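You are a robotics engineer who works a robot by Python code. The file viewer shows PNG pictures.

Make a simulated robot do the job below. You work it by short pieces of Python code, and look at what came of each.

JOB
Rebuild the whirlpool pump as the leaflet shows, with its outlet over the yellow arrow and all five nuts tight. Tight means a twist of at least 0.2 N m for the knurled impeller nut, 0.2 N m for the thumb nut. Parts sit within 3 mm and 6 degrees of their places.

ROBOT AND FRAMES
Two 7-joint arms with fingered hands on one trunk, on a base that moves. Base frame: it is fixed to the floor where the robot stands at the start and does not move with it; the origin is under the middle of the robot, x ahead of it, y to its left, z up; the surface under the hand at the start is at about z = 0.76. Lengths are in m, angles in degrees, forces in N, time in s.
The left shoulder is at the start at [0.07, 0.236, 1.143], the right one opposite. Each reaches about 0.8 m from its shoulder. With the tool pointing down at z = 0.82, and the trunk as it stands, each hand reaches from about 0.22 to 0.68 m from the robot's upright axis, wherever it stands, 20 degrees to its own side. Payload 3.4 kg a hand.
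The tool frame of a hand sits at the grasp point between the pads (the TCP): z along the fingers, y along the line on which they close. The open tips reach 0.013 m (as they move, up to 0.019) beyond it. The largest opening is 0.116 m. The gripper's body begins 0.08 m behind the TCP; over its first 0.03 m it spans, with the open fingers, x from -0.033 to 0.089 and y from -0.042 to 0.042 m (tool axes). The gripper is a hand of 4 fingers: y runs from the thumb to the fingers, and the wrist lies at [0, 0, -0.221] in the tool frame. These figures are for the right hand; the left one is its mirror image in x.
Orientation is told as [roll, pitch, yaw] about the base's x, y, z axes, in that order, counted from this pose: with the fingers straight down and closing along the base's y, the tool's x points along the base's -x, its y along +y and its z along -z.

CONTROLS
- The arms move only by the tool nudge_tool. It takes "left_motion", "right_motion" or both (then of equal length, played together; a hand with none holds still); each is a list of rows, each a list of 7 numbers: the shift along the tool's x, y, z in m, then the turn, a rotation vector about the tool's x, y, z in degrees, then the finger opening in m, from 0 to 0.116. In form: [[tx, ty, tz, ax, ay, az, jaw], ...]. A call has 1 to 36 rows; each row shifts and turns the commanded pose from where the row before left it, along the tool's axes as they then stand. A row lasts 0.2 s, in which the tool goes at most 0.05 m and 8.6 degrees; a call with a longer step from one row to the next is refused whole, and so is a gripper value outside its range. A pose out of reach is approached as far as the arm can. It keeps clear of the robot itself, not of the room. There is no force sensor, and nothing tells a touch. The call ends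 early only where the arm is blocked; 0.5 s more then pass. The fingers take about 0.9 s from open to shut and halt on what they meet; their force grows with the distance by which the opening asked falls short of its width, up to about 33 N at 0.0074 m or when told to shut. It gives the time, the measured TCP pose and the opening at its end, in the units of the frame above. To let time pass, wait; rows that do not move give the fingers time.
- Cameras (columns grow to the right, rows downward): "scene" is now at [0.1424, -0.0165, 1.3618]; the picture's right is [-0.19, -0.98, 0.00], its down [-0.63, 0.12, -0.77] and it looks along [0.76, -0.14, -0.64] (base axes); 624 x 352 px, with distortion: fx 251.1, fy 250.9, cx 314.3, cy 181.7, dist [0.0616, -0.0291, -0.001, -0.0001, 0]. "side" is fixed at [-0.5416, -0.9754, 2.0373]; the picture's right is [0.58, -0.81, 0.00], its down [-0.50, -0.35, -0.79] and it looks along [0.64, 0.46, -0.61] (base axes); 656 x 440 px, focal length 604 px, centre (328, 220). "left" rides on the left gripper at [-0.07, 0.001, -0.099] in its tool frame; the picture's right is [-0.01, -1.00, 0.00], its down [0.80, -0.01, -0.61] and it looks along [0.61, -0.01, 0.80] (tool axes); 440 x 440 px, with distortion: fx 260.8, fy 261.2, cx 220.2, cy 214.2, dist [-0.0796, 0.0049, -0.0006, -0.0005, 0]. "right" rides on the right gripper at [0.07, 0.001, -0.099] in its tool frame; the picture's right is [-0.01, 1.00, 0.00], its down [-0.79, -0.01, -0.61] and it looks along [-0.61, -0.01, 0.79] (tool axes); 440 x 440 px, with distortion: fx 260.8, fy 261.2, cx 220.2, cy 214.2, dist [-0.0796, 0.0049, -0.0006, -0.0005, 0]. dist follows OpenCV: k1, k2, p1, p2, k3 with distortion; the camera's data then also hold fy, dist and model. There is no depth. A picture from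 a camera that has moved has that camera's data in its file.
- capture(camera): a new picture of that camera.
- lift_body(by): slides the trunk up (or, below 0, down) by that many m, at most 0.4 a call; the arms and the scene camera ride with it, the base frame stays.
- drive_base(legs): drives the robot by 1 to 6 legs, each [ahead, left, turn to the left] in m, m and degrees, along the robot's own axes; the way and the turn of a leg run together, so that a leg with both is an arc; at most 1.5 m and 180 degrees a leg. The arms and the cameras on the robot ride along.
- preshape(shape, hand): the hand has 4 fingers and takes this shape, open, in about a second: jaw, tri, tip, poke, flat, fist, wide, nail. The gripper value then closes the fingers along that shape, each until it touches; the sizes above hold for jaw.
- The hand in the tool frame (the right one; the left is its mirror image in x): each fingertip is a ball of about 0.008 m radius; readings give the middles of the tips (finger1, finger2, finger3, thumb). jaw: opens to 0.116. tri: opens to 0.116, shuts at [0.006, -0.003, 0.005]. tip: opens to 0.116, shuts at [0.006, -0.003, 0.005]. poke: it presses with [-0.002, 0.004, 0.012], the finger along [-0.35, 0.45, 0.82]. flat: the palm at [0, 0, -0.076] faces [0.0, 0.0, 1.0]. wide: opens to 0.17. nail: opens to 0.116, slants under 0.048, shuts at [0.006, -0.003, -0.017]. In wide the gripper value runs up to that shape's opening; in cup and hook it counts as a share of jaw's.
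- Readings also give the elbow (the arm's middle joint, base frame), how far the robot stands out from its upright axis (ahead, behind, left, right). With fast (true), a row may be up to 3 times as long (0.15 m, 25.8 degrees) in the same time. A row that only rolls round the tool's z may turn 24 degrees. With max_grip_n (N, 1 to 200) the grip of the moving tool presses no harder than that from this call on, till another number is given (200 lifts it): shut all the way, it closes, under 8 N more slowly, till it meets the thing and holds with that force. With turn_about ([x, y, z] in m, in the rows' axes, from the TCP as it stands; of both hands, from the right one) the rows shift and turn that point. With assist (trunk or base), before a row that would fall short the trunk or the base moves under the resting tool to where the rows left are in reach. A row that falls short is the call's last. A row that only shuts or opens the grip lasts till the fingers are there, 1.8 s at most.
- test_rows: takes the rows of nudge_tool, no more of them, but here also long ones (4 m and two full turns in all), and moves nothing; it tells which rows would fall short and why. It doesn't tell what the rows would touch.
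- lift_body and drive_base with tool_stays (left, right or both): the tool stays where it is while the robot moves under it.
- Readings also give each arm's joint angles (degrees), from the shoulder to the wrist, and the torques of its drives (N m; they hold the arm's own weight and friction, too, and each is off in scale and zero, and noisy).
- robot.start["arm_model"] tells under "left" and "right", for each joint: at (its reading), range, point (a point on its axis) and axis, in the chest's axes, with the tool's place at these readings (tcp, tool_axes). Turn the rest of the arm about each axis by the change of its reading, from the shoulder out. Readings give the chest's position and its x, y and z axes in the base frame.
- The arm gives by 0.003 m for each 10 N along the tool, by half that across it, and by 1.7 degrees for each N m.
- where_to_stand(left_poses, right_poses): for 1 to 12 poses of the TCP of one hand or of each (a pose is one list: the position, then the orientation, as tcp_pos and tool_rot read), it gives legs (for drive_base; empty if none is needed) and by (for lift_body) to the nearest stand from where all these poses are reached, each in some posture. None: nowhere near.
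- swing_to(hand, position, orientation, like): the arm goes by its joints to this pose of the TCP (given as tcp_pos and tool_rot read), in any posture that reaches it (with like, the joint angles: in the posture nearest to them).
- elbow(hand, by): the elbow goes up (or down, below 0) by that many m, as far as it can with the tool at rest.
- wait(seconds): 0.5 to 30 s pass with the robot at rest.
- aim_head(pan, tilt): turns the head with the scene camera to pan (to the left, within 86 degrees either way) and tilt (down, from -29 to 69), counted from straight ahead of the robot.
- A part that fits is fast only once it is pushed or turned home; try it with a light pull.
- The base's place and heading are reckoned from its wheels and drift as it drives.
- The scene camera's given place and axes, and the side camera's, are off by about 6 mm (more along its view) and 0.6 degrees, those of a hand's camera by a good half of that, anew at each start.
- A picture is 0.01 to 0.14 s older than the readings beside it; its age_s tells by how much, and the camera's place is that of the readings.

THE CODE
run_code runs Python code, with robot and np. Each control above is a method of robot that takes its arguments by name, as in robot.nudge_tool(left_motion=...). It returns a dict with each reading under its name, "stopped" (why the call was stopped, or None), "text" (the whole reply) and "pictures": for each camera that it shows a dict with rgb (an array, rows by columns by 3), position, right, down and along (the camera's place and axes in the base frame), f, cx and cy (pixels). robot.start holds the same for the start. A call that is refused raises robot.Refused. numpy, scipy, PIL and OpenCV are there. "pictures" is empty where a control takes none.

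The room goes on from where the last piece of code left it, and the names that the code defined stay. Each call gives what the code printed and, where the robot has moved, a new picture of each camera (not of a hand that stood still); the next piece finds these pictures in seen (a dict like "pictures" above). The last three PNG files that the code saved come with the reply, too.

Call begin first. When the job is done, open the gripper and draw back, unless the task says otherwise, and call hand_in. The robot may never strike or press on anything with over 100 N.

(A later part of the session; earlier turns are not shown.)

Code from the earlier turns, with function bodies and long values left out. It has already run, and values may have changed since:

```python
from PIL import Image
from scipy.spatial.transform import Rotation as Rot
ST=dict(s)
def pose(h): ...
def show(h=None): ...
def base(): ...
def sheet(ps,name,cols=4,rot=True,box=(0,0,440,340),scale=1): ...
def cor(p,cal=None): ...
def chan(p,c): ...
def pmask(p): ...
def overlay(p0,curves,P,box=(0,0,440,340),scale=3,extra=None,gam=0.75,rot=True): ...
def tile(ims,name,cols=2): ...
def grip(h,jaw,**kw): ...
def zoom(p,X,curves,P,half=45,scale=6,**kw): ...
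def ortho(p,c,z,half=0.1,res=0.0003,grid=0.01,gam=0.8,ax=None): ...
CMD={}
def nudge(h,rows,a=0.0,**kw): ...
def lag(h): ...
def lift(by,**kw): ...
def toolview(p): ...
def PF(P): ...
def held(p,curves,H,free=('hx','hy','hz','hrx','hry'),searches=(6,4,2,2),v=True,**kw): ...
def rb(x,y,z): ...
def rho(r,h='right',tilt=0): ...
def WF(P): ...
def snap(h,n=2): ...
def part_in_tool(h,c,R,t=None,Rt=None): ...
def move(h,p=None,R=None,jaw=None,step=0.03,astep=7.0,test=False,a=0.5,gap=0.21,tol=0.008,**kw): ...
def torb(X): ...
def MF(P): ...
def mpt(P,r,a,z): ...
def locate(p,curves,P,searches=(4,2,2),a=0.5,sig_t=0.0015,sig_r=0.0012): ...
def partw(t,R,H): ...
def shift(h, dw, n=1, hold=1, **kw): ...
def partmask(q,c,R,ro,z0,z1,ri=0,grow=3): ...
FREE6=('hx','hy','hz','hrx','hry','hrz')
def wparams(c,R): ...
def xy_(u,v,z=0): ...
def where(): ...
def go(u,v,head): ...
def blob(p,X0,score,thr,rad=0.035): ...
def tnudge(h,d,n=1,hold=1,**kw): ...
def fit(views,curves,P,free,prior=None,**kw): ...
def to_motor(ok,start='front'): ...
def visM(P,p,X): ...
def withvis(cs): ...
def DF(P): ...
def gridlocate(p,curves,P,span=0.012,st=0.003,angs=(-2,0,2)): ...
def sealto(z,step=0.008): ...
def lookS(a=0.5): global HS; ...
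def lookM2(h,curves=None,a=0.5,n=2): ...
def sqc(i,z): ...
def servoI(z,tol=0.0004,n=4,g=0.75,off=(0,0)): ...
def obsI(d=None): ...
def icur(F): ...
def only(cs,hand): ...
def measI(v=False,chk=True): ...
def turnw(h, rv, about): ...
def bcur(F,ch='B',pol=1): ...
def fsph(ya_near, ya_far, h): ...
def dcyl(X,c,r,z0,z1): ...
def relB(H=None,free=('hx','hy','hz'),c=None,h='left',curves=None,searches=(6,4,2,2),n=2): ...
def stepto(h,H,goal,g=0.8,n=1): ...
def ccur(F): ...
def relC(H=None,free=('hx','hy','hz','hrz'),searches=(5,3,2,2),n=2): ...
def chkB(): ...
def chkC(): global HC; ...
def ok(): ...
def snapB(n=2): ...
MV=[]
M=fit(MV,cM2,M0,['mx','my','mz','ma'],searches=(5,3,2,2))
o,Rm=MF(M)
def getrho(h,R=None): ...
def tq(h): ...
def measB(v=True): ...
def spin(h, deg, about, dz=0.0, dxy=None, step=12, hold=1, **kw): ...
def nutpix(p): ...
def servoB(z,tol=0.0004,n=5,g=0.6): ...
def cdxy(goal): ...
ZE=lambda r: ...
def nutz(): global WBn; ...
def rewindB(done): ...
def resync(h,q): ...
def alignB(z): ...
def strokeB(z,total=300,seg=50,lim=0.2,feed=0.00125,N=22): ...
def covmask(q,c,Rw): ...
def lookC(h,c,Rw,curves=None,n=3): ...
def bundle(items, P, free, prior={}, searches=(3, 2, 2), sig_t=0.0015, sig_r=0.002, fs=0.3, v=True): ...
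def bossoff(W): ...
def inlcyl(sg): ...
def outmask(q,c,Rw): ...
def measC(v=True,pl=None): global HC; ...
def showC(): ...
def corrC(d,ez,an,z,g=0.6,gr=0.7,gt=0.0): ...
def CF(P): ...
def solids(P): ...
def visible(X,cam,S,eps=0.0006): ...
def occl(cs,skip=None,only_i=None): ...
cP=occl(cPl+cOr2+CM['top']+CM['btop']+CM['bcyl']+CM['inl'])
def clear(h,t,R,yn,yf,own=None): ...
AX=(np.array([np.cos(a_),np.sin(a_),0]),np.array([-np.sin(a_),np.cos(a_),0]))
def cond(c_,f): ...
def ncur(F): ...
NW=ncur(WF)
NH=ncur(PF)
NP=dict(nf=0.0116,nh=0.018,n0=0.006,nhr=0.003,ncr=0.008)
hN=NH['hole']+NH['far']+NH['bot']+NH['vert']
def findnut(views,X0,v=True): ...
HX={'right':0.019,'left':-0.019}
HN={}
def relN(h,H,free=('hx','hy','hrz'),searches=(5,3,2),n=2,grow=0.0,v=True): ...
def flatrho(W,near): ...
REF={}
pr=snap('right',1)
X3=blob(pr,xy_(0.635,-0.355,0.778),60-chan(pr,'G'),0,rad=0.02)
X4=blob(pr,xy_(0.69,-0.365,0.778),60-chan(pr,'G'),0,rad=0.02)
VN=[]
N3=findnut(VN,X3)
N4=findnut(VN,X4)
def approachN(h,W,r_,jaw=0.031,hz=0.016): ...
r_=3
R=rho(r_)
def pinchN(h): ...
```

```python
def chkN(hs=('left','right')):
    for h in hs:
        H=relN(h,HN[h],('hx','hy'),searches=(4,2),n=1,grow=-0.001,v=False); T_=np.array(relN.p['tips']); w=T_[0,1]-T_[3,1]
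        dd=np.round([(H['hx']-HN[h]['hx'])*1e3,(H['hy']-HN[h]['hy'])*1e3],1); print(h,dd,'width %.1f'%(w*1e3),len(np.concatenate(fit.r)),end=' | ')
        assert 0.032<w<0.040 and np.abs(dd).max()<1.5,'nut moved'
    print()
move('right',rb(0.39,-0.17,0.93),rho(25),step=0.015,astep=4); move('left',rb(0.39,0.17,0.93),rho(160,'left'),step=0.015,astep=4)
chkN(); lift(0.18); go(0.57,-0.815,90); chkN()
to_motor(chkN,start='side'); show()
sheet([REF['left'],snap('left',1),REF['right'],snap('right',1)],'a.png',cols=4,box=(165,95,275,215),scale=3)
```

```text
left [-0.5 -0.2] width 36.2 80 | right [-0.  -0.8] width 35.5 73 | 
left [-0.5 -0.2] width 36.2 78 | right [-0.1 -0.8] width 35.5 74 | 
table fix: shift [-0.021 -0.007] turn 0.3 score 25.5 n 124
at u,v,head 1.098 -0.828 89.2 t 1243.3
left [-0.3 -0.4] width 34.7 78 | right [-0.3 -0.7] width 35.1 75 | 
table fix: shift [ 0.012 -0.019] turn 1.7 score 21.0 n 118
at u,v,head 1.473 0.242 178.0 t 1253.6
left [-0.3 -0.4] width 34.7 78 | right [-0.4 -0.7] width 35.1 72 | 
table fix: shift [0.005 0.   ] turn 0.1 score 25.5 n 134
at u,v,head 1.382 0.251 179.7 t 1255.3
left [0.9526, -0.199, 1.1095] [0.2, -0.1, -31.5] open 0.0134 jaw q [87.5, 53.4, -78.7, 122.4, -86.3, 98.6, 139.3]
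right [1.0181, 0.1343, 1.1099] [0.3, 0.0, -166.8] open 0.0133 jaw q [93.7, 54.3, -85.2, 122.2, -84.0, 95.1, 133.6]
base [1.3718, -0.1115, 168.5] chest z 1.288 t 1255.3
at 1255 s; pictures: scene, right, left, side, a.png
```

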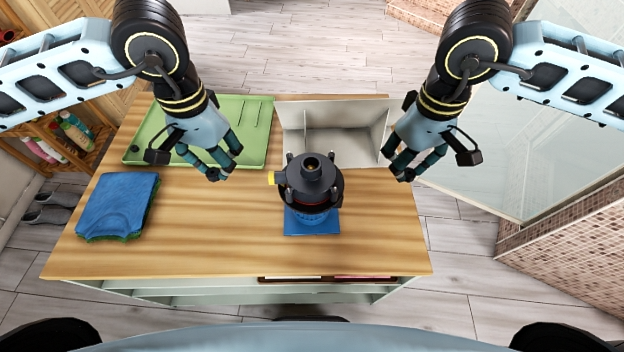

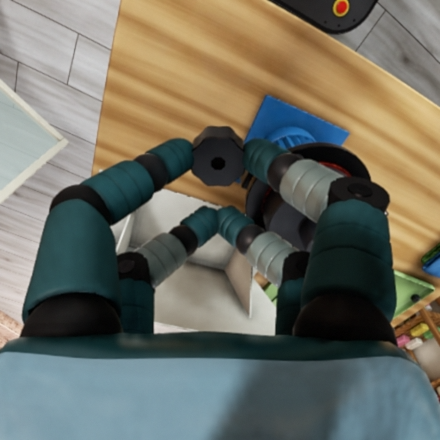

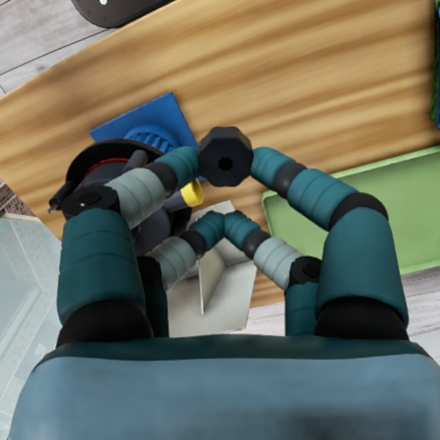

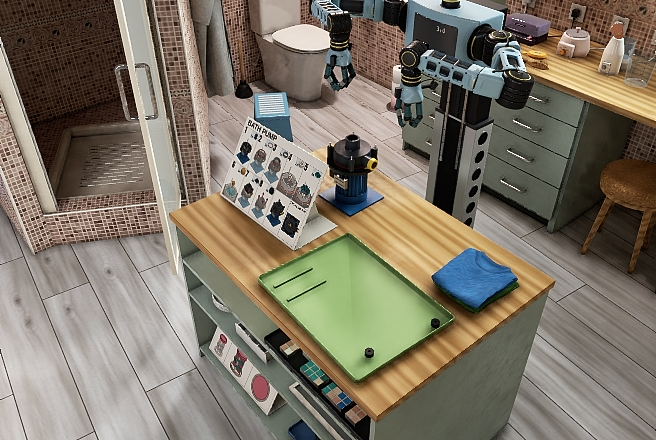

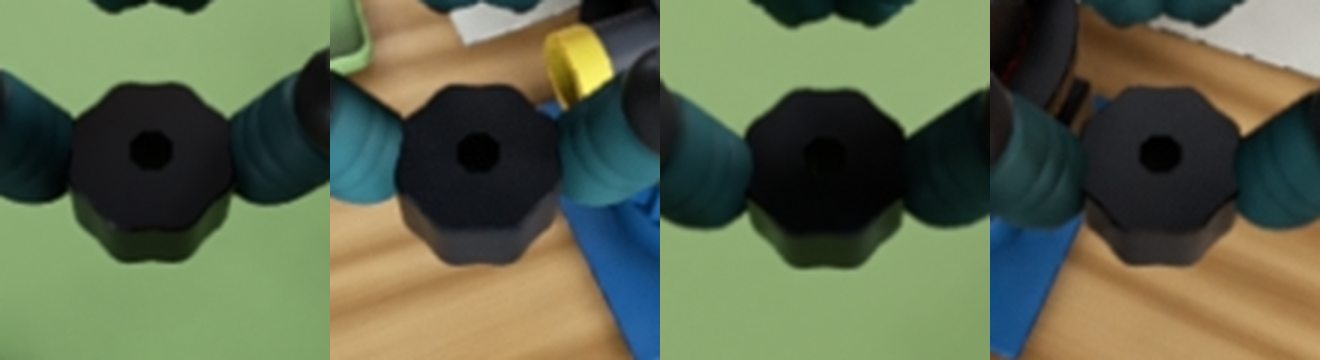

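```python
hd=base()[1]
def refitN(h):
    H=relN(h,HN[h],('hx','hy','hz','hrz'),grow=-0.001,n=4,searches=(3,2,2)); HN[h]=H; REF[h]=relN.p
move('right',rb(0.38,-0.27,1.12),rho(25),step=0.015,astep=4)
move('left',rb(0.39,0.22,1.09),rho(100,'left'),step=0.015,astep=4); H0=dict(HN['left']); refitN('left')
def snapN(h,n=2,held_=True):
    p=snap(h,n); p['mask0']=p['mask'] if 'mask' in p else pmask(p)
    if held_: q=cor(p); c,Rw=partw(*pose(h),HN[h]); p['mask']=p['mask0']|partmask(q,c,Rw,0.013,0.003,0.018)
    return p
def findM(h,rs):
    global M,o,Rm,MV
    MV=[]
    for r_ in rs:
        R=rho(r_,h); move(h,mpt(M,0,0,0.16)-R@[HX[h]*1.6,0,0],R,step=0.015,astep=5); MV.append(snapN(h))
    M0=gridlocate(MV[0],cP,M,st=0.002); M=fit(MV,cP,M0,['mx','my','mz','ma'],searches=(5,3,2,2)); o,Rm=MF(M); print(torb(o),np.degrees(M['ma'])-base()[1])
    tile([overlay(v,cP,M,box=(90,0,350,230),scale=2.6) for v in MV],'a.png',2)
findM('left',(110,50))
```

```text
held mm [-22.05   0.7   14.09] deg [  0.     0.   136.46] res 0.13 74
n 398 med 0.219 per view [0.22, 0.22]
{'mx': 0.9082, 'my': -0.0187, 'mz': 0.9212, 'ma': 2.9883}
[0.4728 0.0015 0.9212] 2.7168226138197724
at 1269 s; pictures: scene, right, left, side, a.png
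```

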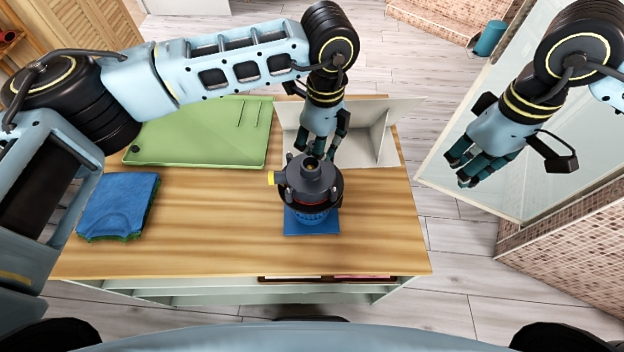

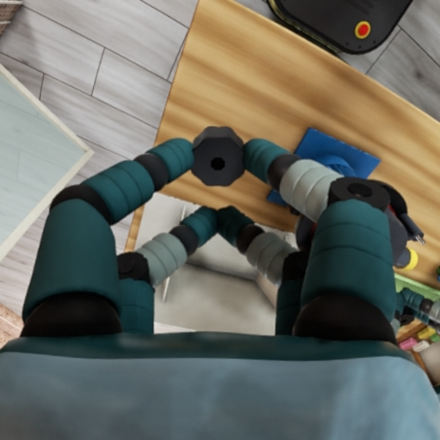

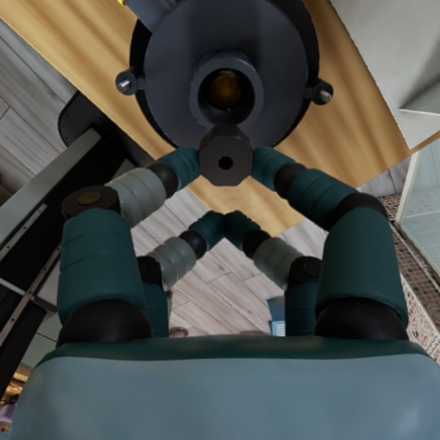

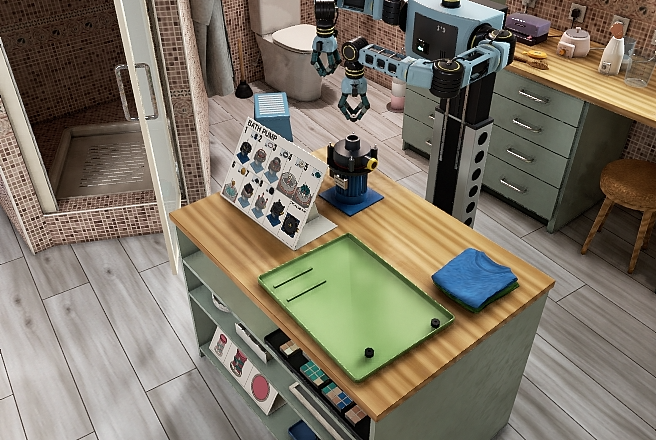

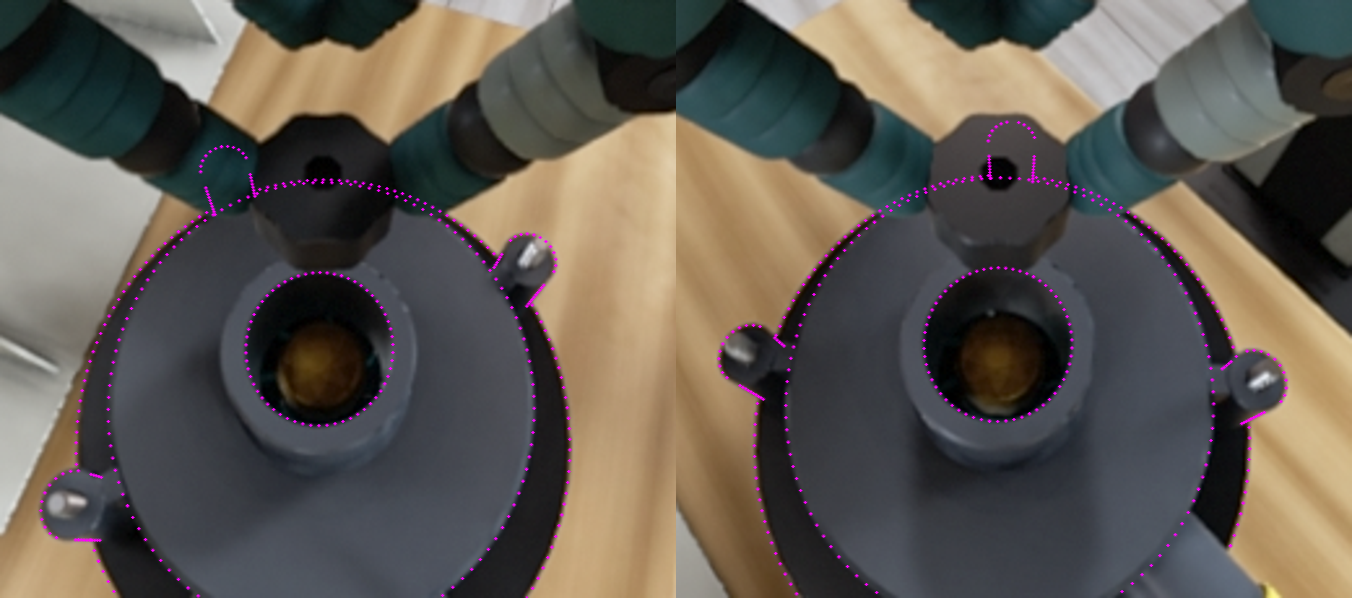

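```python
def sdir(i): return np.degrees(M['ma'])-base()[1]+45+90*i
def srho(h,i):
    r=sdir(i)+(180 if h=='left' else 0)
    return (r+145)%360-145 if h=='left' else (r+30)%360-30
def spos(i,z): return mpt(M,0.0772,45+90*i,z)
def measN(h,i,v=True,held_=True,H=None,n=2):
    H=H or HN[h]; p=snap(h,n); p['mask0']=pmask(p); c,Rw=partw(*pose(h),H); p['mask']=p['mask0']|partmask(cor(p),c,Rw,0.0135,0.003,0.019)
    t,R=locate(p,cP,M,a=0.0); c,Rw=partw(t,R,H); d=Rm.T@(c-spos(i,0)); ez=Rm.T@Rw[:,2]
    measN.p=p; measN.q=locate.q; measN.t=(t,R); measN.ck=Rm.T@(partw(*CMD[h],H)[0]-spos(i,0)); T_=tq(h)
    if v: print('rho %4.0f'%getrho(h),'nut',np.round(d*1e3,2),'cmd',np.round(measN.ck*1e3,1),'res %.2f'%locate.m,'tq',T_[[0,1,5,6]],'rl',lag(h)[1][2])
    return d
def nutover(h,i,z,r_,**kw):
    R=rho(r_,h); t=spos(i,z)-R@PF(HN[h])[0]; return move(h,t,R,a=0,gap=0.18,**kw)
h='left'; i=2; r0=srho(h,i)+67.5; print(r0)
nutover(h,i,0.125,r0,step=0.015,astep=5); nutover(h,i,0.071,r0,step=0.01)
d=measN(h,i); print(locate.x)
tile([overlay(measN.q,cP,M,box=(0,0,440,300),scale=3,gam=0.6)],'a.png',1)
```

```text
115.21682261381977
rho  115 nut [ 0.13  0.13 71.06] cmd [ 0. -0. 71.] res 0.17 tq [11.31 -0.16 -0.13 -0.01] rl -0.12
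[ 0.0005 -0.0004  0.      0.0012 -0.0013 -0.0002]
at 1275 s; pictures: scene, left, side, a.png
```

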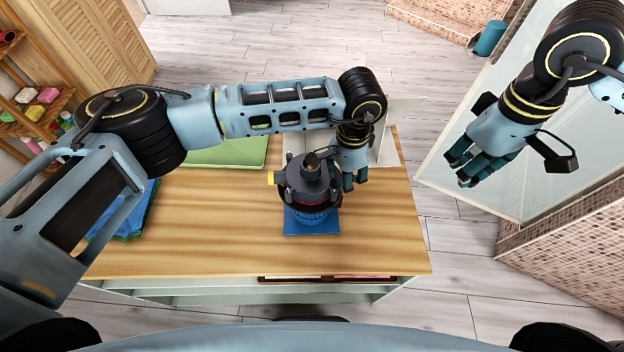

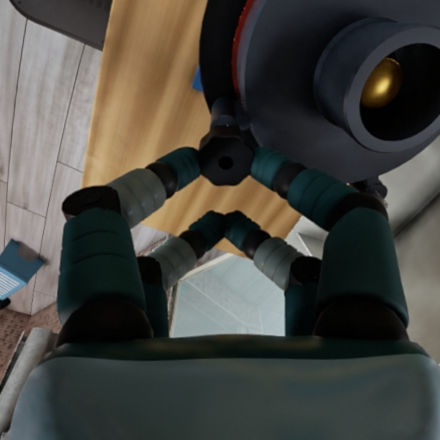

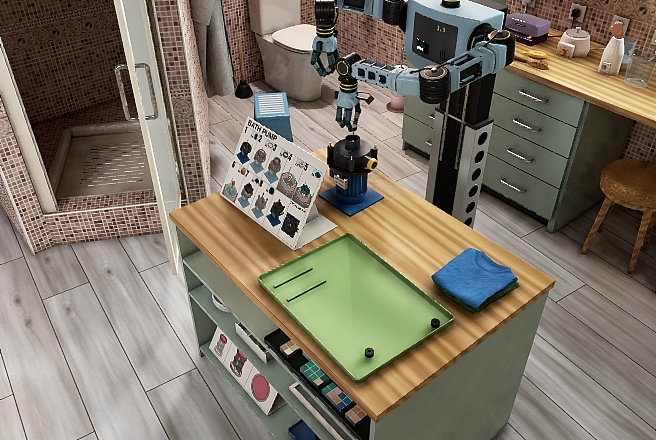

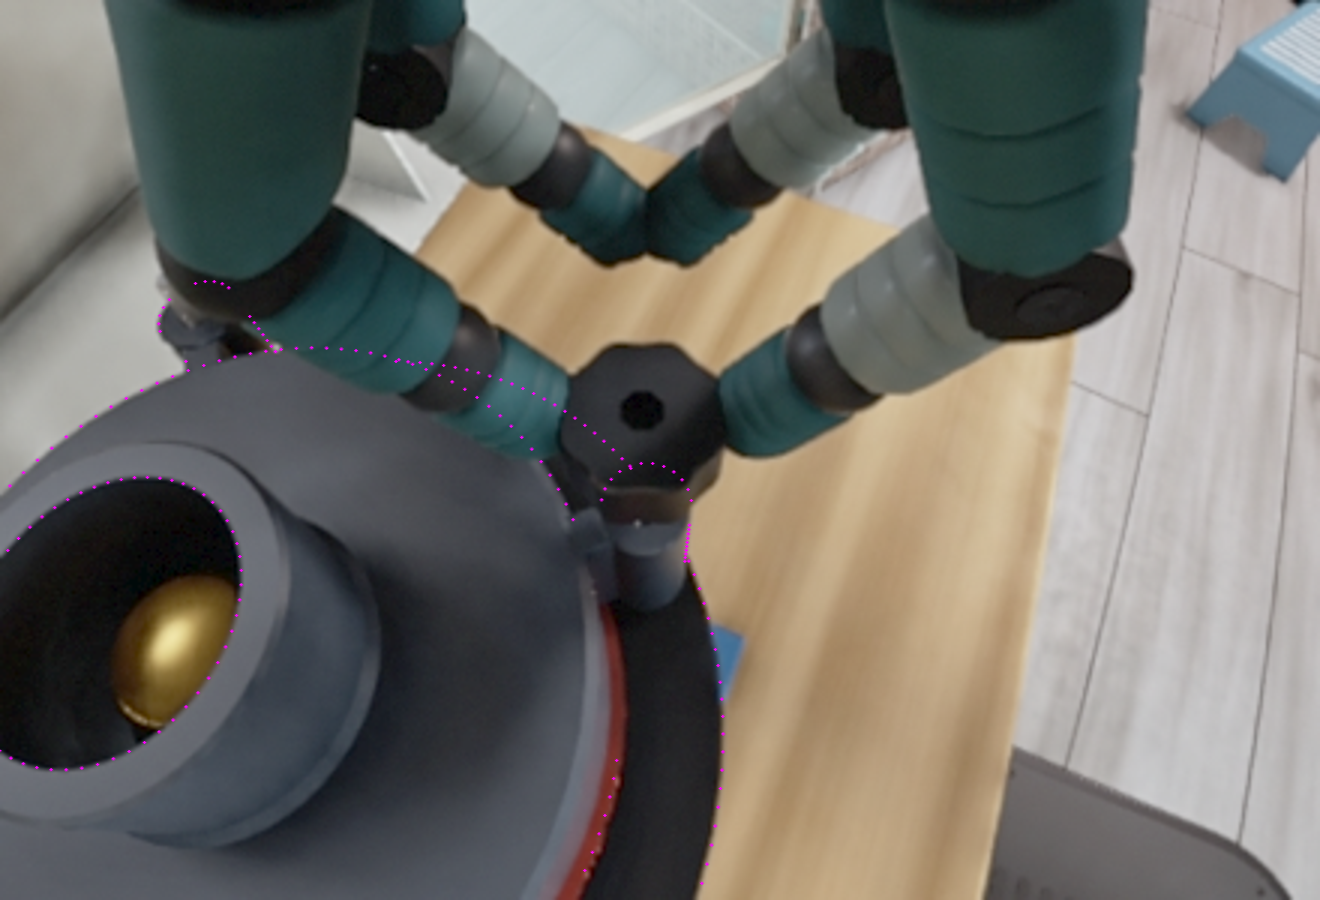

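```python
def servoN(h,i,z,tol=0.0005,n=5,g=0.6):
    for k in range(n):
        d=measN(h,i); e=np.array([0,0,z])-d
        if np.linalg.norm(e[:2])<tol and abs(e[2])<0.0009: return d
        shift(h,Rm@(e*[g,g,0.9]),n=int(abs(e[2])/0.005)+1)
    return measN(h,i)
def lowerN(h,i,d,steps=9):
    T0=np.mean([tq(h)[0]]); z_off=d[2]-measN.ck[2]; PS=[]
    for k in range(steps):
        shift(h,Rm@np.array([-0.4*d[0],-0.4*d[1],-0.0013])); d=measN(h,i); PS.append(measN.p)
        if tq(h)[0]<T0-1.1 and d[2]-measN.ck[2]-z_off>0.0006: break
        if d[2]-measN.ck[2]-z_off>0.0022: break
    cx=225 if h=='left' else 215
    sheet([REF[h]]+PS[-3:],'a.png',cols=4,box=(cx-50,85,cx+50,205),scale=3.5); return d
d=servoN(h,i,0.0632); d=lowerN(h,i,d)
```

```text
rho  115 nut [ 0.13  0.13 71.06] cmd [ 0. -0. 71.] res 0.17 tq [11.31 -0.16 -0.13 -0.01] rl -0.12
rho  115 nut [-0.6   0.41 64.73] cmd [-0.1 -0.1 63.9] res 0.18 tq [11.28 -0.19 -0.1  -0.04] rl -0.12
rho  115 nut [ 0.56  0.42 62.96] cmd [ 0.3 -0.3 62.5] res 0.19 tq [11.45 -0.76 -0.09 -0.03] rl -0.12
rho  115 nut [ 0.41  0.36 62.9 ] cmd [-0.1 -0.6 62.8] res 0.17 tq [11.92 -0.2  -0.04 -0.04] rl -0.12
rho  115 nut [-0.38  1.29 63.29] cmd [-0.3 -0.8 63. ] res 0.16 tq [12.13 -1.03  0.01 -0.11] rl -0.12
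rho  115 nut [ 1.12 -0.23 63.81] cmd [-0.1 -1.6 62.9] res 0.15 tq [11.93 -0.98 -0.11 -0.05] rl -0.02
rho  115 nut [ 0.25 -0.35 62.4 ] cmd [-0.5 -1.5 61.6] res 0.20 tq [11.17 -1.03 -0.14 -0.01] rl -0.12
rho  115 nut [-0.69 -0.4  60.74] cmd [-0.6 -1.3 60.3] res 0.18 tq [11.28 -0.54 -0.17 -0.03] rl -0.12
rho  115 nut [-0.57  0.29 59.07] cmd [-0.3 -1.2 59. ] res 0.15 tq [11.28 -0.21 -0.14 -0.05] rl -0.12
rho  115 nut [-0.18 -0.35 57.56] cmd [-0.1 -1.3 57.7] res 0.16 tq [11.36 -0.39 -0.08 -0.04] rl -0.12
rho  115 nut [ 0.05  0.48 56.8 ] cmd [-0.  -1.1 56.4] res 0.17 tq [11.88 -0.82 -0.05 -0.03] rl -0.12
rho  115 nut [ 0.11  0.34 55.12] cmd [-0.1 -1.3 55.1] res 0.16 tq [11.96 -0.43 -0.08 -0.03] rl -0.12
rho  115 nut [-0.37  0.19 53.43] cmd [-0.1 -1.5 53.8] res 0.16 tq [10.92 -0.93  0.   -0.03] rl -0.12
rho  115 nut [-0.38  0.18 53.43] cmd [ 0.  -1.6 52.5] res 0.18 tq [10.82 -0.55 -0.01 -0.06] rl -0.12
rho  115 nut [-0.6   0.12 53.18] cmd [ 0.2 -1.6 51.2] res 0.18 tq [ 9.7  -0.98  0.01 -0.01] rl -0.12
at 1286 s; pictures: scene, left, side, a.png
```

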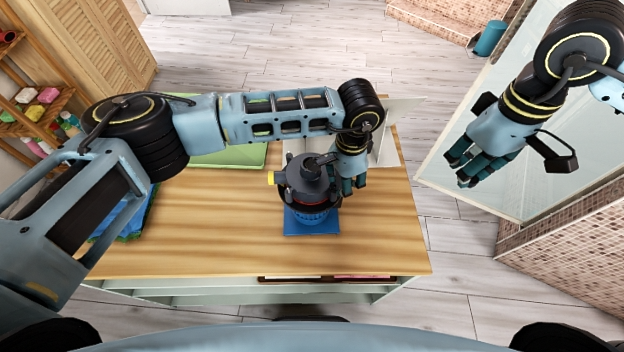

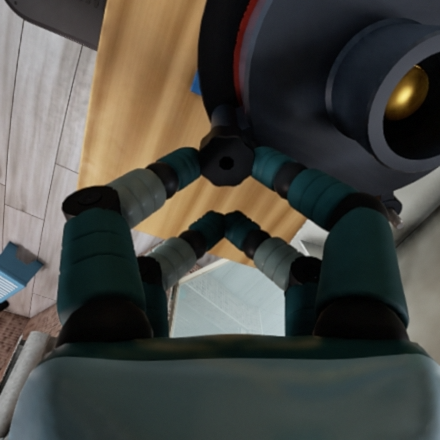

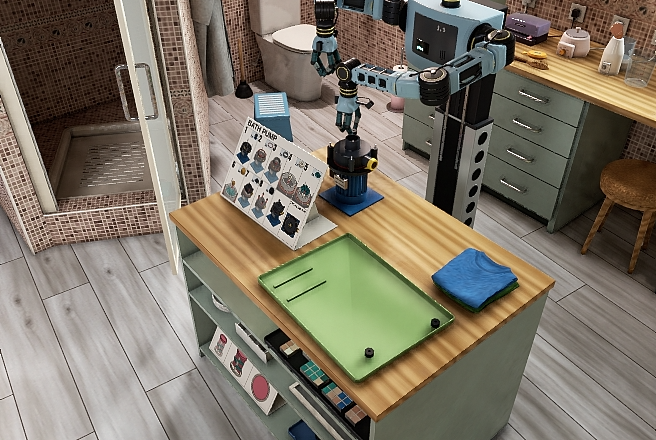

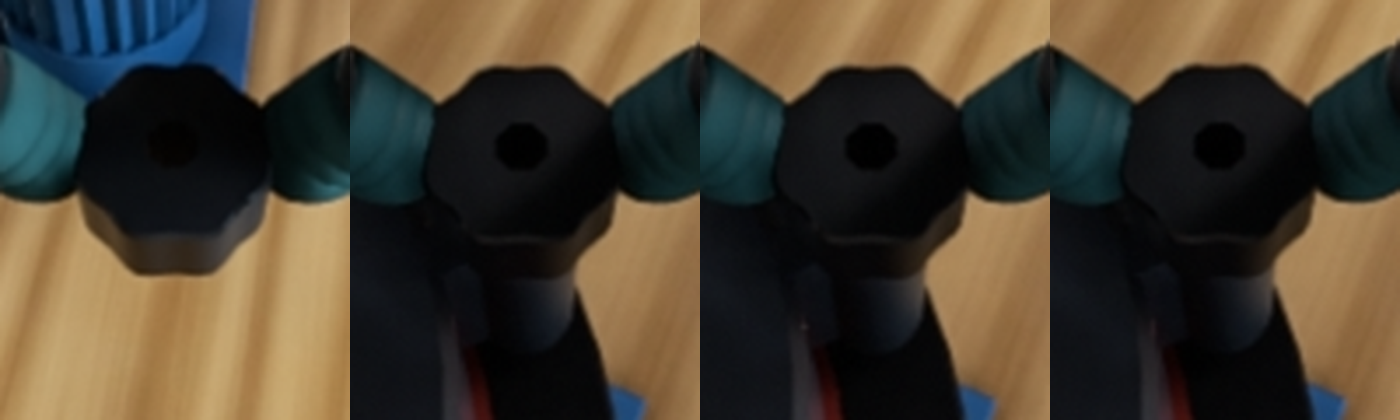

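```python
def turnN(h,i,total,seg=45,lim=0.16,feed=0.001,T7=None,T1=None,v=True,step=7.5):
    # turn with the nut's axis as pivot; follow the stud sideways and keep the vertical load small
    d=measN(h,i,v=v); done=0; H=HN[h]; PS=[measN.p]; ab=[H['hx'],H['hy'],0.005]; tr=[]
    while done<total-1:
        s=min(seg,total-done)
        r=spin(h,s,ab,dz=feed*s/360,dxy=(Rm@(-0.35*d*[1,1,0]))[:2],step=step); assert not r.get('stopped'), r['text']
        done+=s; d=measN(h,i,v=v); PS.append(measN.p); tr.append(round(T7-tq(h)[6],2))
        if T7-tq(h)[6]>lim: break
    turnN.PS=PS; turnN.tr=tr; turnN.d=d; return done
T7={'left':-0.04,'right':-0.22}
done=turnN(h,i,135,T7=T7[h])
shift(h,[0,0,0.0036],n=2); d=measN(h,i)
sheet(turnN.PS+[measN.p],'a.png',cols=5,box=(175,85,275,205),scale=3)
```

```text
rho  115 nut [-0.6   0.12 53.17] cmd [ 0.2 -1.6 51.2] res 0.19 tq [ 9.7  -0.98  0.01 -0.01] rl -0.12
rho   70 nut [-0.81  0.25 53.19] cmd [ 0.4 -1.7 51.1] res 0.13 tq [ 9.83 -0.94 -0.42 -0.11] rl 0.18
rho   25 nut [-0.37  0.31 53.4 ] cmd [ 0.7 -1.8 51. ] res 0.16 tq [10.22 -0.59 -0.06 -0.11] rl -0.12
rho  -20 nut [-0.51  0.72 53.03] cmd [ 0.8 -1.9 50.9] res 0.17 tq [10.78  0.53  0.01 -0.09] rl -0.02
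rho  -20 nut [-0.42  0.43 53.84] cmd [ 0.8 -1.9 54.5] res 0.15 tq [13.03 -0.77 -0.37 -0.03] rl 0.28
at 1292 s; pictures: scene, left, side, a.png
```

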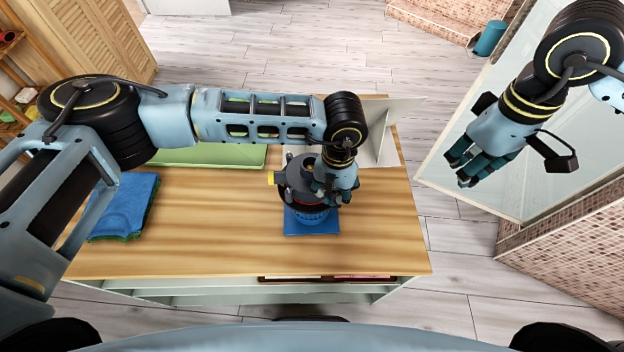

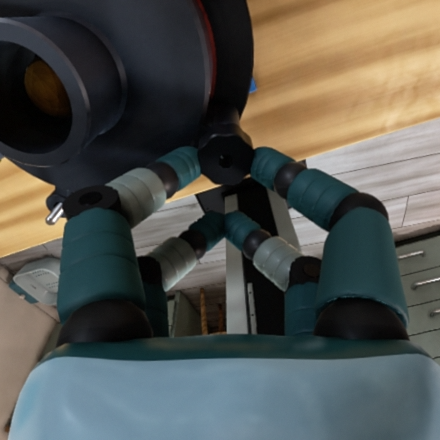

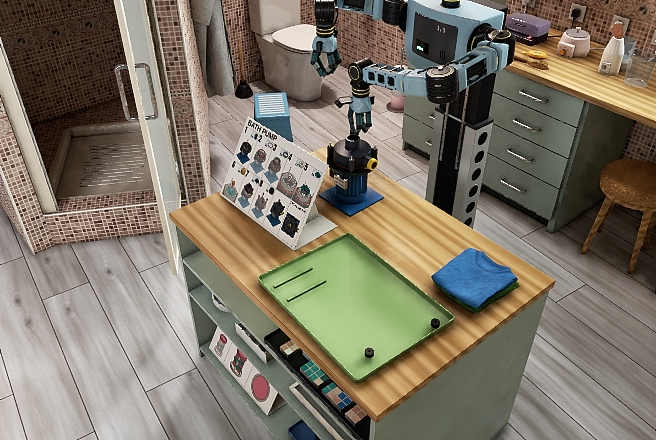

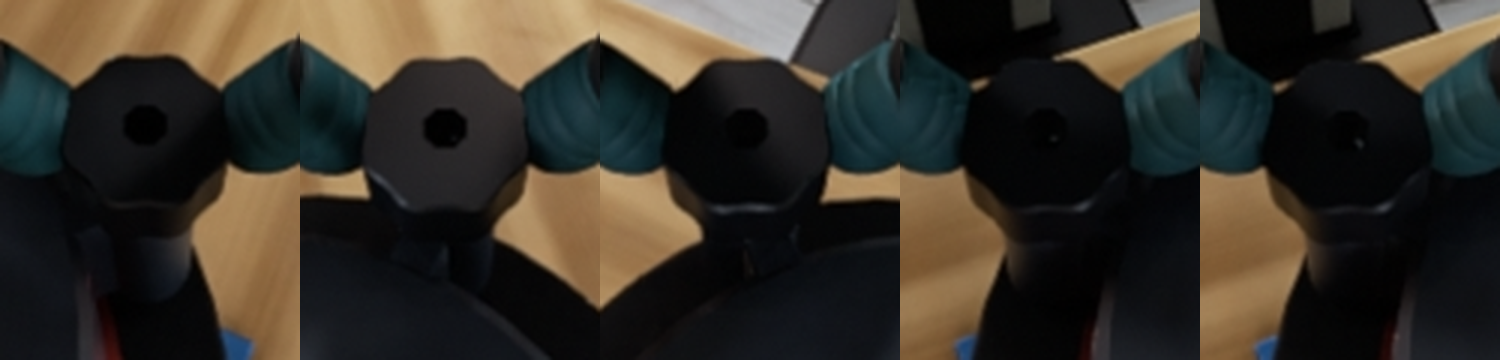

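```python
def releaseN(h): grip(h,0.034); nudge(h,[[0,0,0,0,0,0,0.034]])
def regripN(h,i,z,back,N=20):
    H=HN[h]; spin(h,-back,[H['hx'],H['hy'],0.005],step=8.4)
    Hn=dict(H,hx=HX[h],hy=0.0006,hz=0.016,hrx=0.,hry=0.); HN[h]=Hn
    for k in range(4):
        d=measN(h,i,v=False); e=np.array([0,0,z])-d
        if np.linalg.norm(e[:2])<0.0009 and abs(e[2])<0.0011: break
        shift(h,Rm@(e*0.7))
    else: d=measN(h,i,v=False)
    # the nut as seen now: height and turn
    q=dict(measN.q,mask=measN.p['mask0']); t,R=measN.t
    W=dict(NP,**wparams(spos(i,z),partw(t,R,dict(Hn,hrz=0.0))[1])); a0=W['wrz']; best=None
    for da in(-15,0,15):
        Q=fit([q],NW['far']+NW['hole'],dict(W,wrz=a0+np.radians(da)),['wz','wrz'],searches=(3,2,2),verbose=False); s=(np.abs(np.concatenate(fit.r))<0.5).sum()
        if best is None or s>best[0]: best=(s,Q)
    W=best[1]; zn=W['wz']-M['mz']; da=(np.degrees(W['wrz']-a0)+22.5)%45-22.5; regripN.W=W; regripN.q=q
    if abs(da)>7 and best[0]>15: spin(h,-float(np.clip(da,-9,9)),[Hn['hx'],Hn['hy'],0.005],step=4); measN(h,i,v=False); t,R=measN.t
    x=R.T@(spos(i,z)-t); HN[h]=dict(Hn,hx=x[0],hy=x[1],hz=x[2])
    grip(h,0.0,max_grip_n=N); nudge(h,[[0,0,0,0,0,0,0]])
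    print('regrip: nut z %.2f (expected %.2f) turn %.0f inl %d, in hand'%(zn*1e3,z*1e3,da,best[0]),np.round(x*1e3,1),'rho %.0f'%getrho(h),end=' ')
    return zn
def cycleN(h,i,z,r0,r1,seg=45,N=20,lim=0.16):
    releaseN(h); zn=regripN(h,i,z,r0-getrho(h),N=N)
    done=turnN(h,i,getrho(h)-r1,seg=seg,T7=T7[h],v=False,lim=lim); print('turned %.0f'%done,'torque',turnN.tr,'J1 %.1f'%tq(h)[0],np.round(turnN.d*1e3,1))
    return z-0.001*done/360,zn,turnN.tr[-1]>lim
shift(h,[0,0,-0.001]); r1=r0-135; z=0.0530; ims=[]
for k in range(3):
    z,zn,hit=cycleN(h,i,z,r0,r1); ims.append(zoom(regripN.q,spos(i,0.066),NW['far']+NW['hole'],regripN.W,half=45,scale=5,gam=0.55))
    if hit: break
tile(ims,'a.png',3)
```

```text
regrip: nut z 51.90 (expected 53.00) turn 3 inl 33, in hand [-19.4   0.9  15.8] rho 115 turned 134 torque [np.float64(0.05), np.float64(0.02), np.float64(-0.01)] J1 11.7 [-0.4  0.9 52.7]
regrip: nut z 51.68 (expected 52.63) turn 7 inl 40, in hand [-18.8   0.3  16.2] rho 115 turned 135 torque [np.float64(0.01), np.float64(0.02), np.float64(0.02)] J1 11.8 [-0.5 -0.1 52.4]
regrip: nut z 51.21 (expected 52.25) turn 9 inl 38, in hand [-19.3   1.7  14.6] rho 124 turned 144 torque [np.float64(0.03), np.float64(-0.03), np.float64(0.07), np.float64(0.06)] J1 12.6 [ 0.2  0.1 54. ]
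at 1337 s; pictures: scene, side, a.png
```

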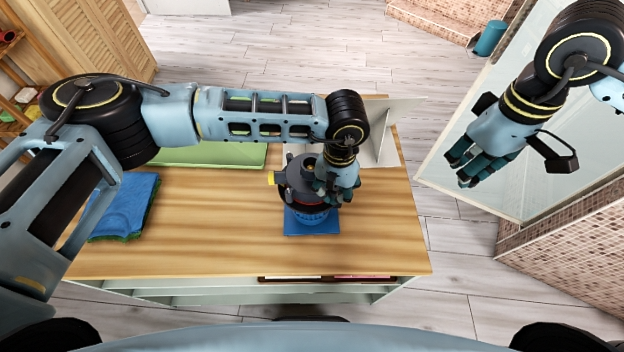

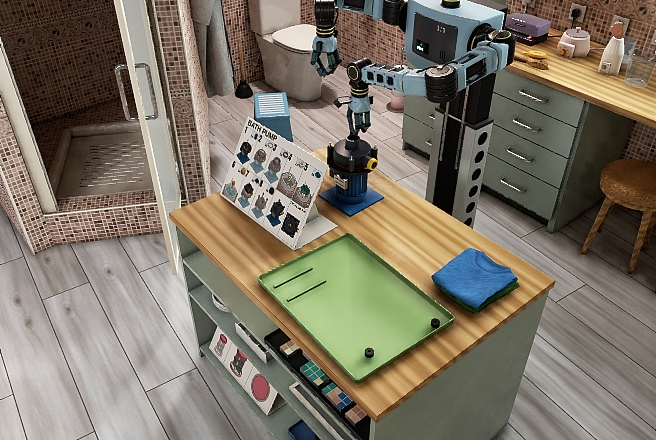

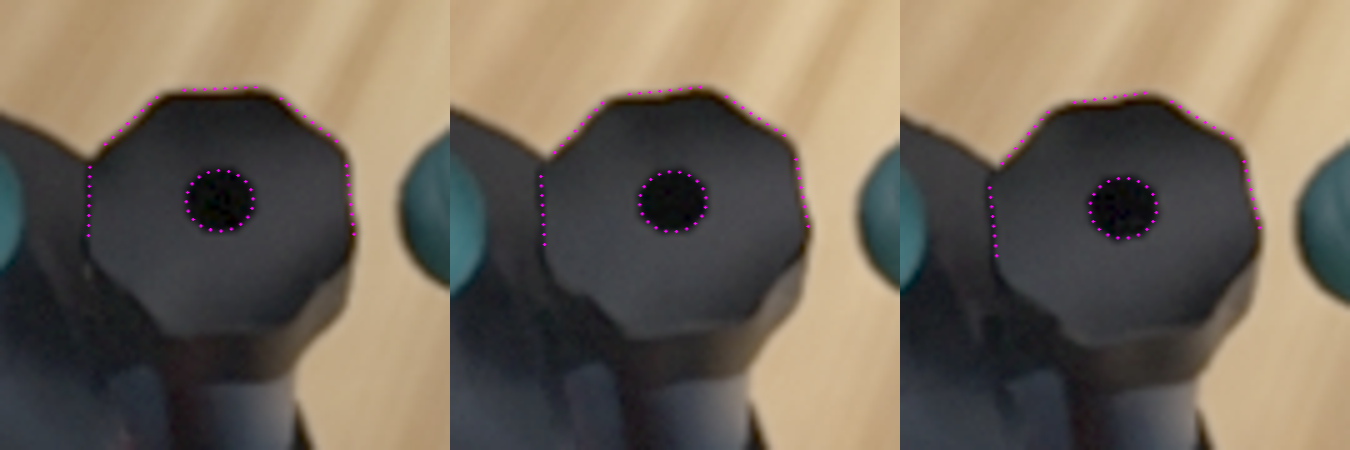

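```python
def turnN(h,i,total,seg=45,lim=0.16,feed=0.001,T7=None,T1=None,v=True,step=7.5):
    d=measN(h,i,v=v); done=0; H=HN[h]; PS=[measN.p]; ab=[H['hx'],H['hy'],0.005]; tr=[]; n=max(1,int(round(total/seg)))
    for k in range(n):
        s=total/n; f=0 if T1 is None else float(np.clip((tq(h)[0]-T1)*0.00025,-0.0005,0.0005))
        r=spin(h,s,ab,dz=feed*s/360+f,dxy=(Rm@(-0.35*d*[1,1,0]))[:2],step=step); assert not r.get('stopped'), r['text']
        done+=s; d=measN(h,i,v=v); PS.append(measN.p); tr.append(round(float(T7-tq(h)[6]),2))
        if tr[-1]>lim: break
    turnN.PS=PS; turnN.tr=tr; turnN.d=d; return done
def cycleN(h,i,z,r0,r1,seg=45,N=20,lim=0.16,T1=None):
    releaseN(h); zn=regripN(h,i,z,r0-getrho(h),N=N)
    done=turnN(h,i,getrho(h)-r1,seg=seg,T7=T7[h],T1=T1,v=False,lim=lim); print('turned %.0f'%done,'torque',turnN.tr,'J1 %.1f'%tq(h)[0],np.round(turnN.d*1e3,1))
    return (z+zn)/2+0.0002-0.001*done/360,zn,turnN.tr[-1]>lim
z=0.0512; ims=[]
for k in range(8):
    near=z<0.0503
    z,zn,hit=cycleN(h,i,z,r0,r1,seg=27 if near else 45,N=33 if near else 20,T1=11.5); ims.append(zoom(regripN.q,spos(i,0.066),NW['far']+NW['hole'],regripN.W,half=45,scale=4,gam=0.55))
    if hit: break
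tile(ims[-4:],'a.png',4)
```

```text
regrip: nut z 50.85 (expected 51.20) turn 5 inl 33, in hand [-19.6   1.2  16.8] rho 115 turned 135 torque [0.0, 0.02, 0.02] J1 11.3 [-0.  -0.3 50.4]
regrip: nut z 50.37 (expected 50.85) turn 8 inl 36, in hand [-20.3   1.3  15.2] rho 123 turned 143 torque [-0.05, -0.02, 0.05] J1 11.6 [-0.7  0.8 51.7]
regrip: nut z 50.04 (expected 50.41) turn 1 inl 34, in hand [-19.5   0.5  16.2] rho 115 turned 135 torque [0.04, 0.0, -0.04] J1 12.9 [-1.3  0.9 50. ]
regrip: nut z 49.66 (expected 50.05) turn 2 inl 38, in hand [-19.    0.5  15.3] rho 115 turned 135 torque [-0.01, -0.01, -0.02, -0.02, 0.01] J1 13.9 [-1.9  0.3 49.3]
regrip: nut z 49.06 (expected 49.68) turn 2 inl 34, in hand [-18.2   0.9  16.2] rho 115 turned 135 torque [0.06, 0.03, 0.07, 0.08, 0.03] J1 11.3 [-0.3  0.1 48.9]
regrip: nut z 48.81 (expected 49.20) turn 6 inl 31, in hand [-19.1   0.5  16.1] rho 115 turned 135 torque [0.08, -0.05, -0.06, -0.03, -0.04] J1 13.1 [-0.8 -0.  48.7]
regrip: nut z 48.94 (expected 48.83) turn 10 inl 32, in hand [-18.5   0.4  15.3] rho 124 turned 115 torque [0.02, 0.12, 0.13, 0.21] J1 13.1 [ 0.3  0.5 49.5]
at 1463 s; pictures: scene, left, side, a.png
```

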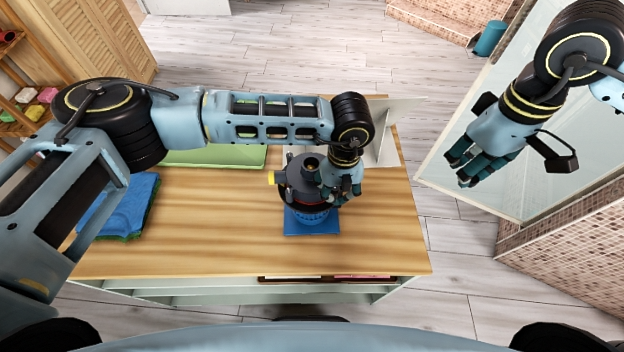

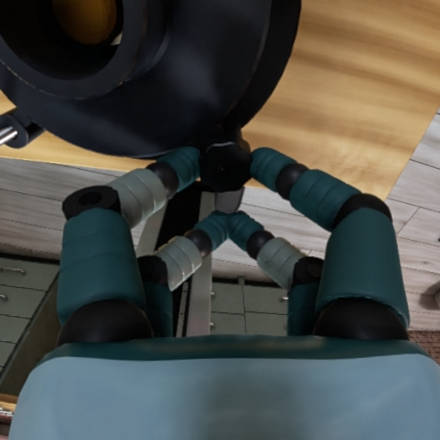

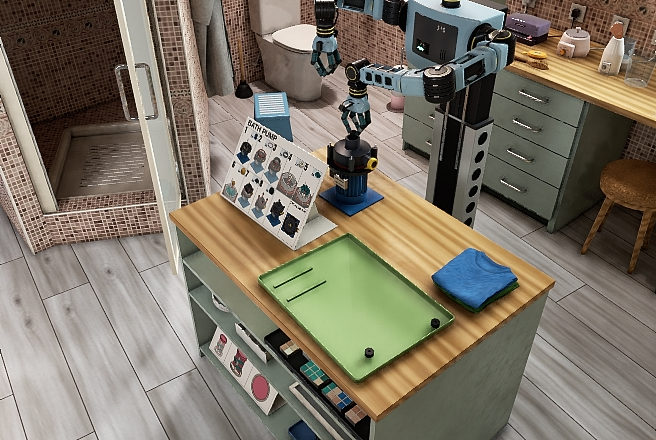

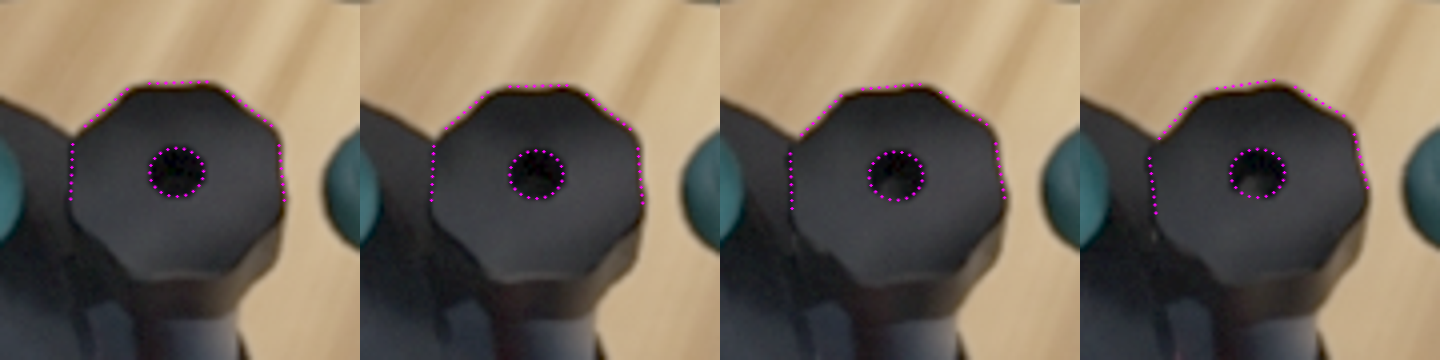

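```python
def tightenN(h,i,r1,goal=0.38,st=9):
    PS=[]; ab=[HN[h]['hx'],HN[h]['hy'],0.005]; tv=T7[h]-tq(h)[6]
    while getrho(h)-st>r1-1 and tv<goal:
        r=spin(h,st,ab,step=4.5); assert not r.get('stopped'); d=measN(h,i); PS.append(measN.p); tv=T7[h]-tq(h)[6]
    cx=225 if h=='left' else 215
    if PS: sheet([dict(rgb=((p['rgb']/255.)**0.6*255).astype(np.uint8)) for p in PS[-4:]],'a.png',cols=4,box=(cx-50,95,cx+50,205),scale=3.5)
    print('torque %.2f'%tv); return tv
tv=tightenN(h,i,r1)
```

```text
rho    0 nut [ 0.45  0.78 49.54] cmd [ 1.4 -1.6 45. ] res 0.22 tq [13.42  0.2  -0.85 -0.19] rl 0.7
rho   -9 nut [ 0.18  1.14 49.31] cmd [ 1.4 -1.6 45. ] res 0.18 tq [13.08 -0.59 -0.59 -0.09] rl 0.6
rho  -18 nut [ 0.47  1.12 49.17] cmd [ 1.4 -1.6 45. ] res 0.19 tq [14.03  0.2  -0.84 -0.2 ] rl 0.4
torque 0.16
at 1467 s; pictures: scene, left, side, a.png
```

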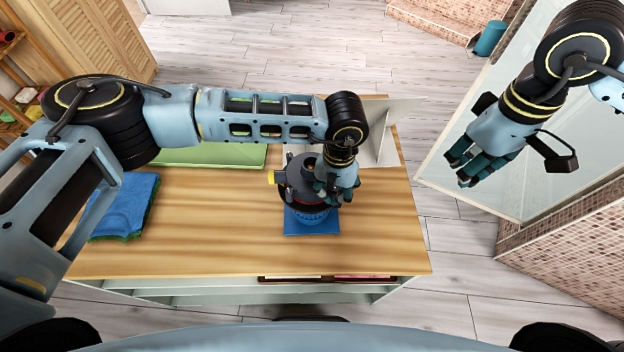

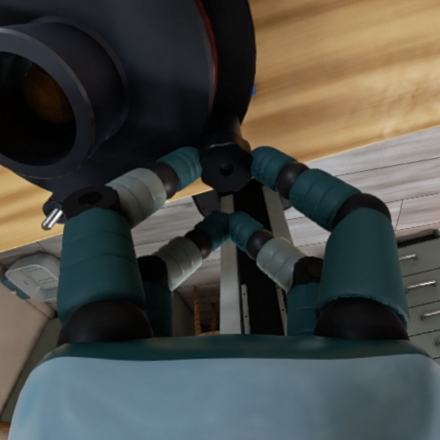

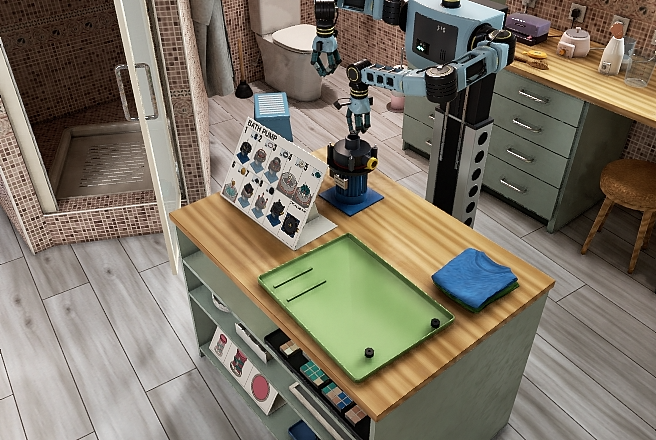

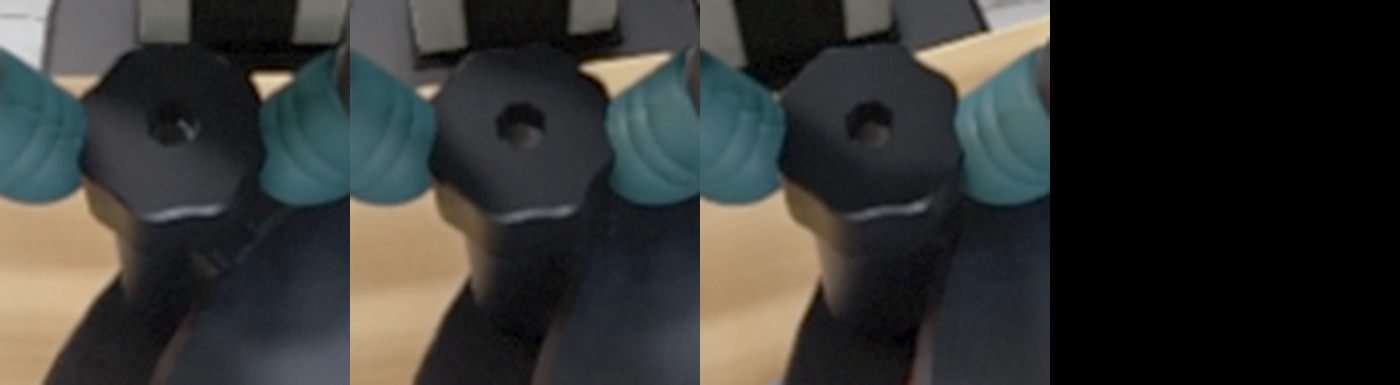

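```python
def jac(h):
    m=robot.start['arm_model'][h]; q=np.radians(np.array(ST[h+'_joint angles'])-m['at']); Pp=np.array(m['point'],float); A=np.array(m['axis'],float); tcp=np.array(m['tcp'],float)
    for j in range(7):
        Rj=Rot.from_rotvec(A[j]/np.linalg.norm(A[j])*q[j]).as_matrix()
        Pp[j+1:]=(Pp[j+1:]-Pp[j])@Rj.T+Pp[j]; A[j+1:]=A[j+1:]@Rj.T; tcp=Rj@(tcp-Pp[j])+Pp[j]
    C=np.array(ST['chest axes'],float).reshape(3,3).T; cp=np.array(ST['chest position'])
    return (Pp-tcp)@C.T,A@C.T,cp+C@tcp     # joint points relative to the TCP, axes (base frame), TCP by the model
Pp,A,tc=jac('left'); print(tc,pose('left')[0],A[6])
IDLE={}
def wrench(h,tau=None):
    Pp,A,_=jac(h); t,R=pose(h); c=R@np.array([HN[h]['hx'],HN[h]['hy'],0.005])
    rs,ts=IDLE[h]; k=np.argsort(rs); idle=np.array([np.polyval(np.polyfit(np.array(rs),np.array(ts)[:,j],2 if j<6 else 0),getrho(h)) for j in range(7)])
    J=np.c_[np.cross(A,c-Pp),A]; sd=np.array([0.35,0.35,0.25,0.2,0.06,0.06,0.03]); dt=(tq(h) if tau is None else tau)-idle
    Wt=np.r_[J/sd[:,None],np.diag([0,0,0,1/0.15,1/0.15,0])]; w=np.linalg.lstsq(Wt,np.r_[dt/sd,np.zeros(6)],rcond=None)[0]
    return w   # force and moment that the hand puts on the nut, about the nut's axis (base frame)
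def rewind(h,back):
    H=HN[h]; rs=[getrho(h)]; ts=[tq(h)]
    for k in range(5): spin(h,-back/5,[H['hx'],H['hy'],0.005],step=8.4); rs.append(getrho(h)); ts.append(tq(h))
    IDLE[h]=(rs,ts)
tau_last=tq(h); releaseN(h); rewind(h,r0-getrho(h)); print(np.round(IDLE[h][0]),'\n',np.array(IDLE[h][1]))
zn=regripN(h,i,0.0486,0.001,N=33); print(); print(np.round(wrench(h),2))
def tightenN(h,i,r1,goal=0.36,st=13.5):
    PS=[]; ab=[HN[h]['hx'],HN[h]['hy'],0.005]; w=wrench(h); tr=[]
    while getrho(h)-st>r1-4:
        dF=np.clip(-w[:3]*[1e-4,1e-4,2e-4],-0.0005,0.0005)
        r=spin(h,st,ab,step=4.5,dxy=dF[:2],dz=-dF[2]+0.001*st/360); assert not r.get('stopped'); w=wrench(h); PS.append(snap(h,1)); tr.append(-w[5])
        print('rho %.0f'%getrho(h),'force',np.round(w[:3],1),'twist %.2f'%-w[5],'J7 %.2f'%(np.mean(np.array(IDLE[h][1])[:,6])-tq(h)[6]),'rl',lag(h)[1][2])
        if len(tr)>1 and min(tr[-2:])>goal-0.04 and tr[-1]>goal: break
    cx=225 if h=='left' else 215
    if PS: sheet([dict(rgb=((p['rgb']/255.)**0.6*255).astype(np.uint8)) for p in ([PS[0]]+PS[-3:])],'a.png',cols=4,box=(cx-50,95,cx+50,205),scale=3.5)
    return tr
tr=tightenN(h,i,r1)
```

```text
[0.989  0.018  0.9857] [0.9867 0.0173 0.9855] [-0.0045  0.006   1.    ]
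[-18.   9.  35.  62.  88. 116.] 
 [[11.47 -0.01  5.86  1.15 -0.04 -0.07 -0.06]
 [11.62 -0.09  5.95  1.46 -0.1  -0.1  -0.07]
 [11.05  0.03  5.87  1.47  0.   -0.07 -0.1 ]
 [11.68 -0.29  5.85  1.52 -0.06 -0.06 -0.08]
 [11.51 -0.22  5.54  1.71 -0.02 -0.09 -0.1 ]
 [11.83 -0.61  5.76  1.86 -0.01 -0.02 -0.09]]
regrip: nut z 48.03 (expected 48.60) turn -4 inl 18, in hand [-18.5   1.2  15.6] rho 116 
[1.32 0.4  0.71 0.06 0.02 0.06]
rho 102 force [ 0.3 -0.5  1.1] twist 0.07 J7 0.07 rl 0.48
rho 88 force [0.3 0.8 0.8] twist 0.05 J7 0.05 rl 0.58
rho 75 force [-1.1  2.   1.1] twist 0.10 J7 0.14 rl 0.88
rho 62 force [-1.3  0.3 -1.7] twist 0.09 J7 0.11 rl 0.88
rho 48 force [-3.3  3.4  0.5] twist 0.12 J7 0.22 rl 0.88
rho 35 force [-1.   2.3  1.9] twist 0.10 J7 0.15 rl 1.08
rho 21 force [1.2 1.5 0.8] twist 0.12 J7 0.14 rl 0.98
rho 8 force [-1.   1.3 -1.9] twist 0.28 J7 0.31 rl 0.88
rho -5 force [-1.  1.  0.] twist 0.28 J7 0.30 rl 1.18
rho -19 force [0.2 2.7 0.9] twist 0.32 J7 0.37 rl 1.08
at 1496 s; pictures: scene, side, a.png
```

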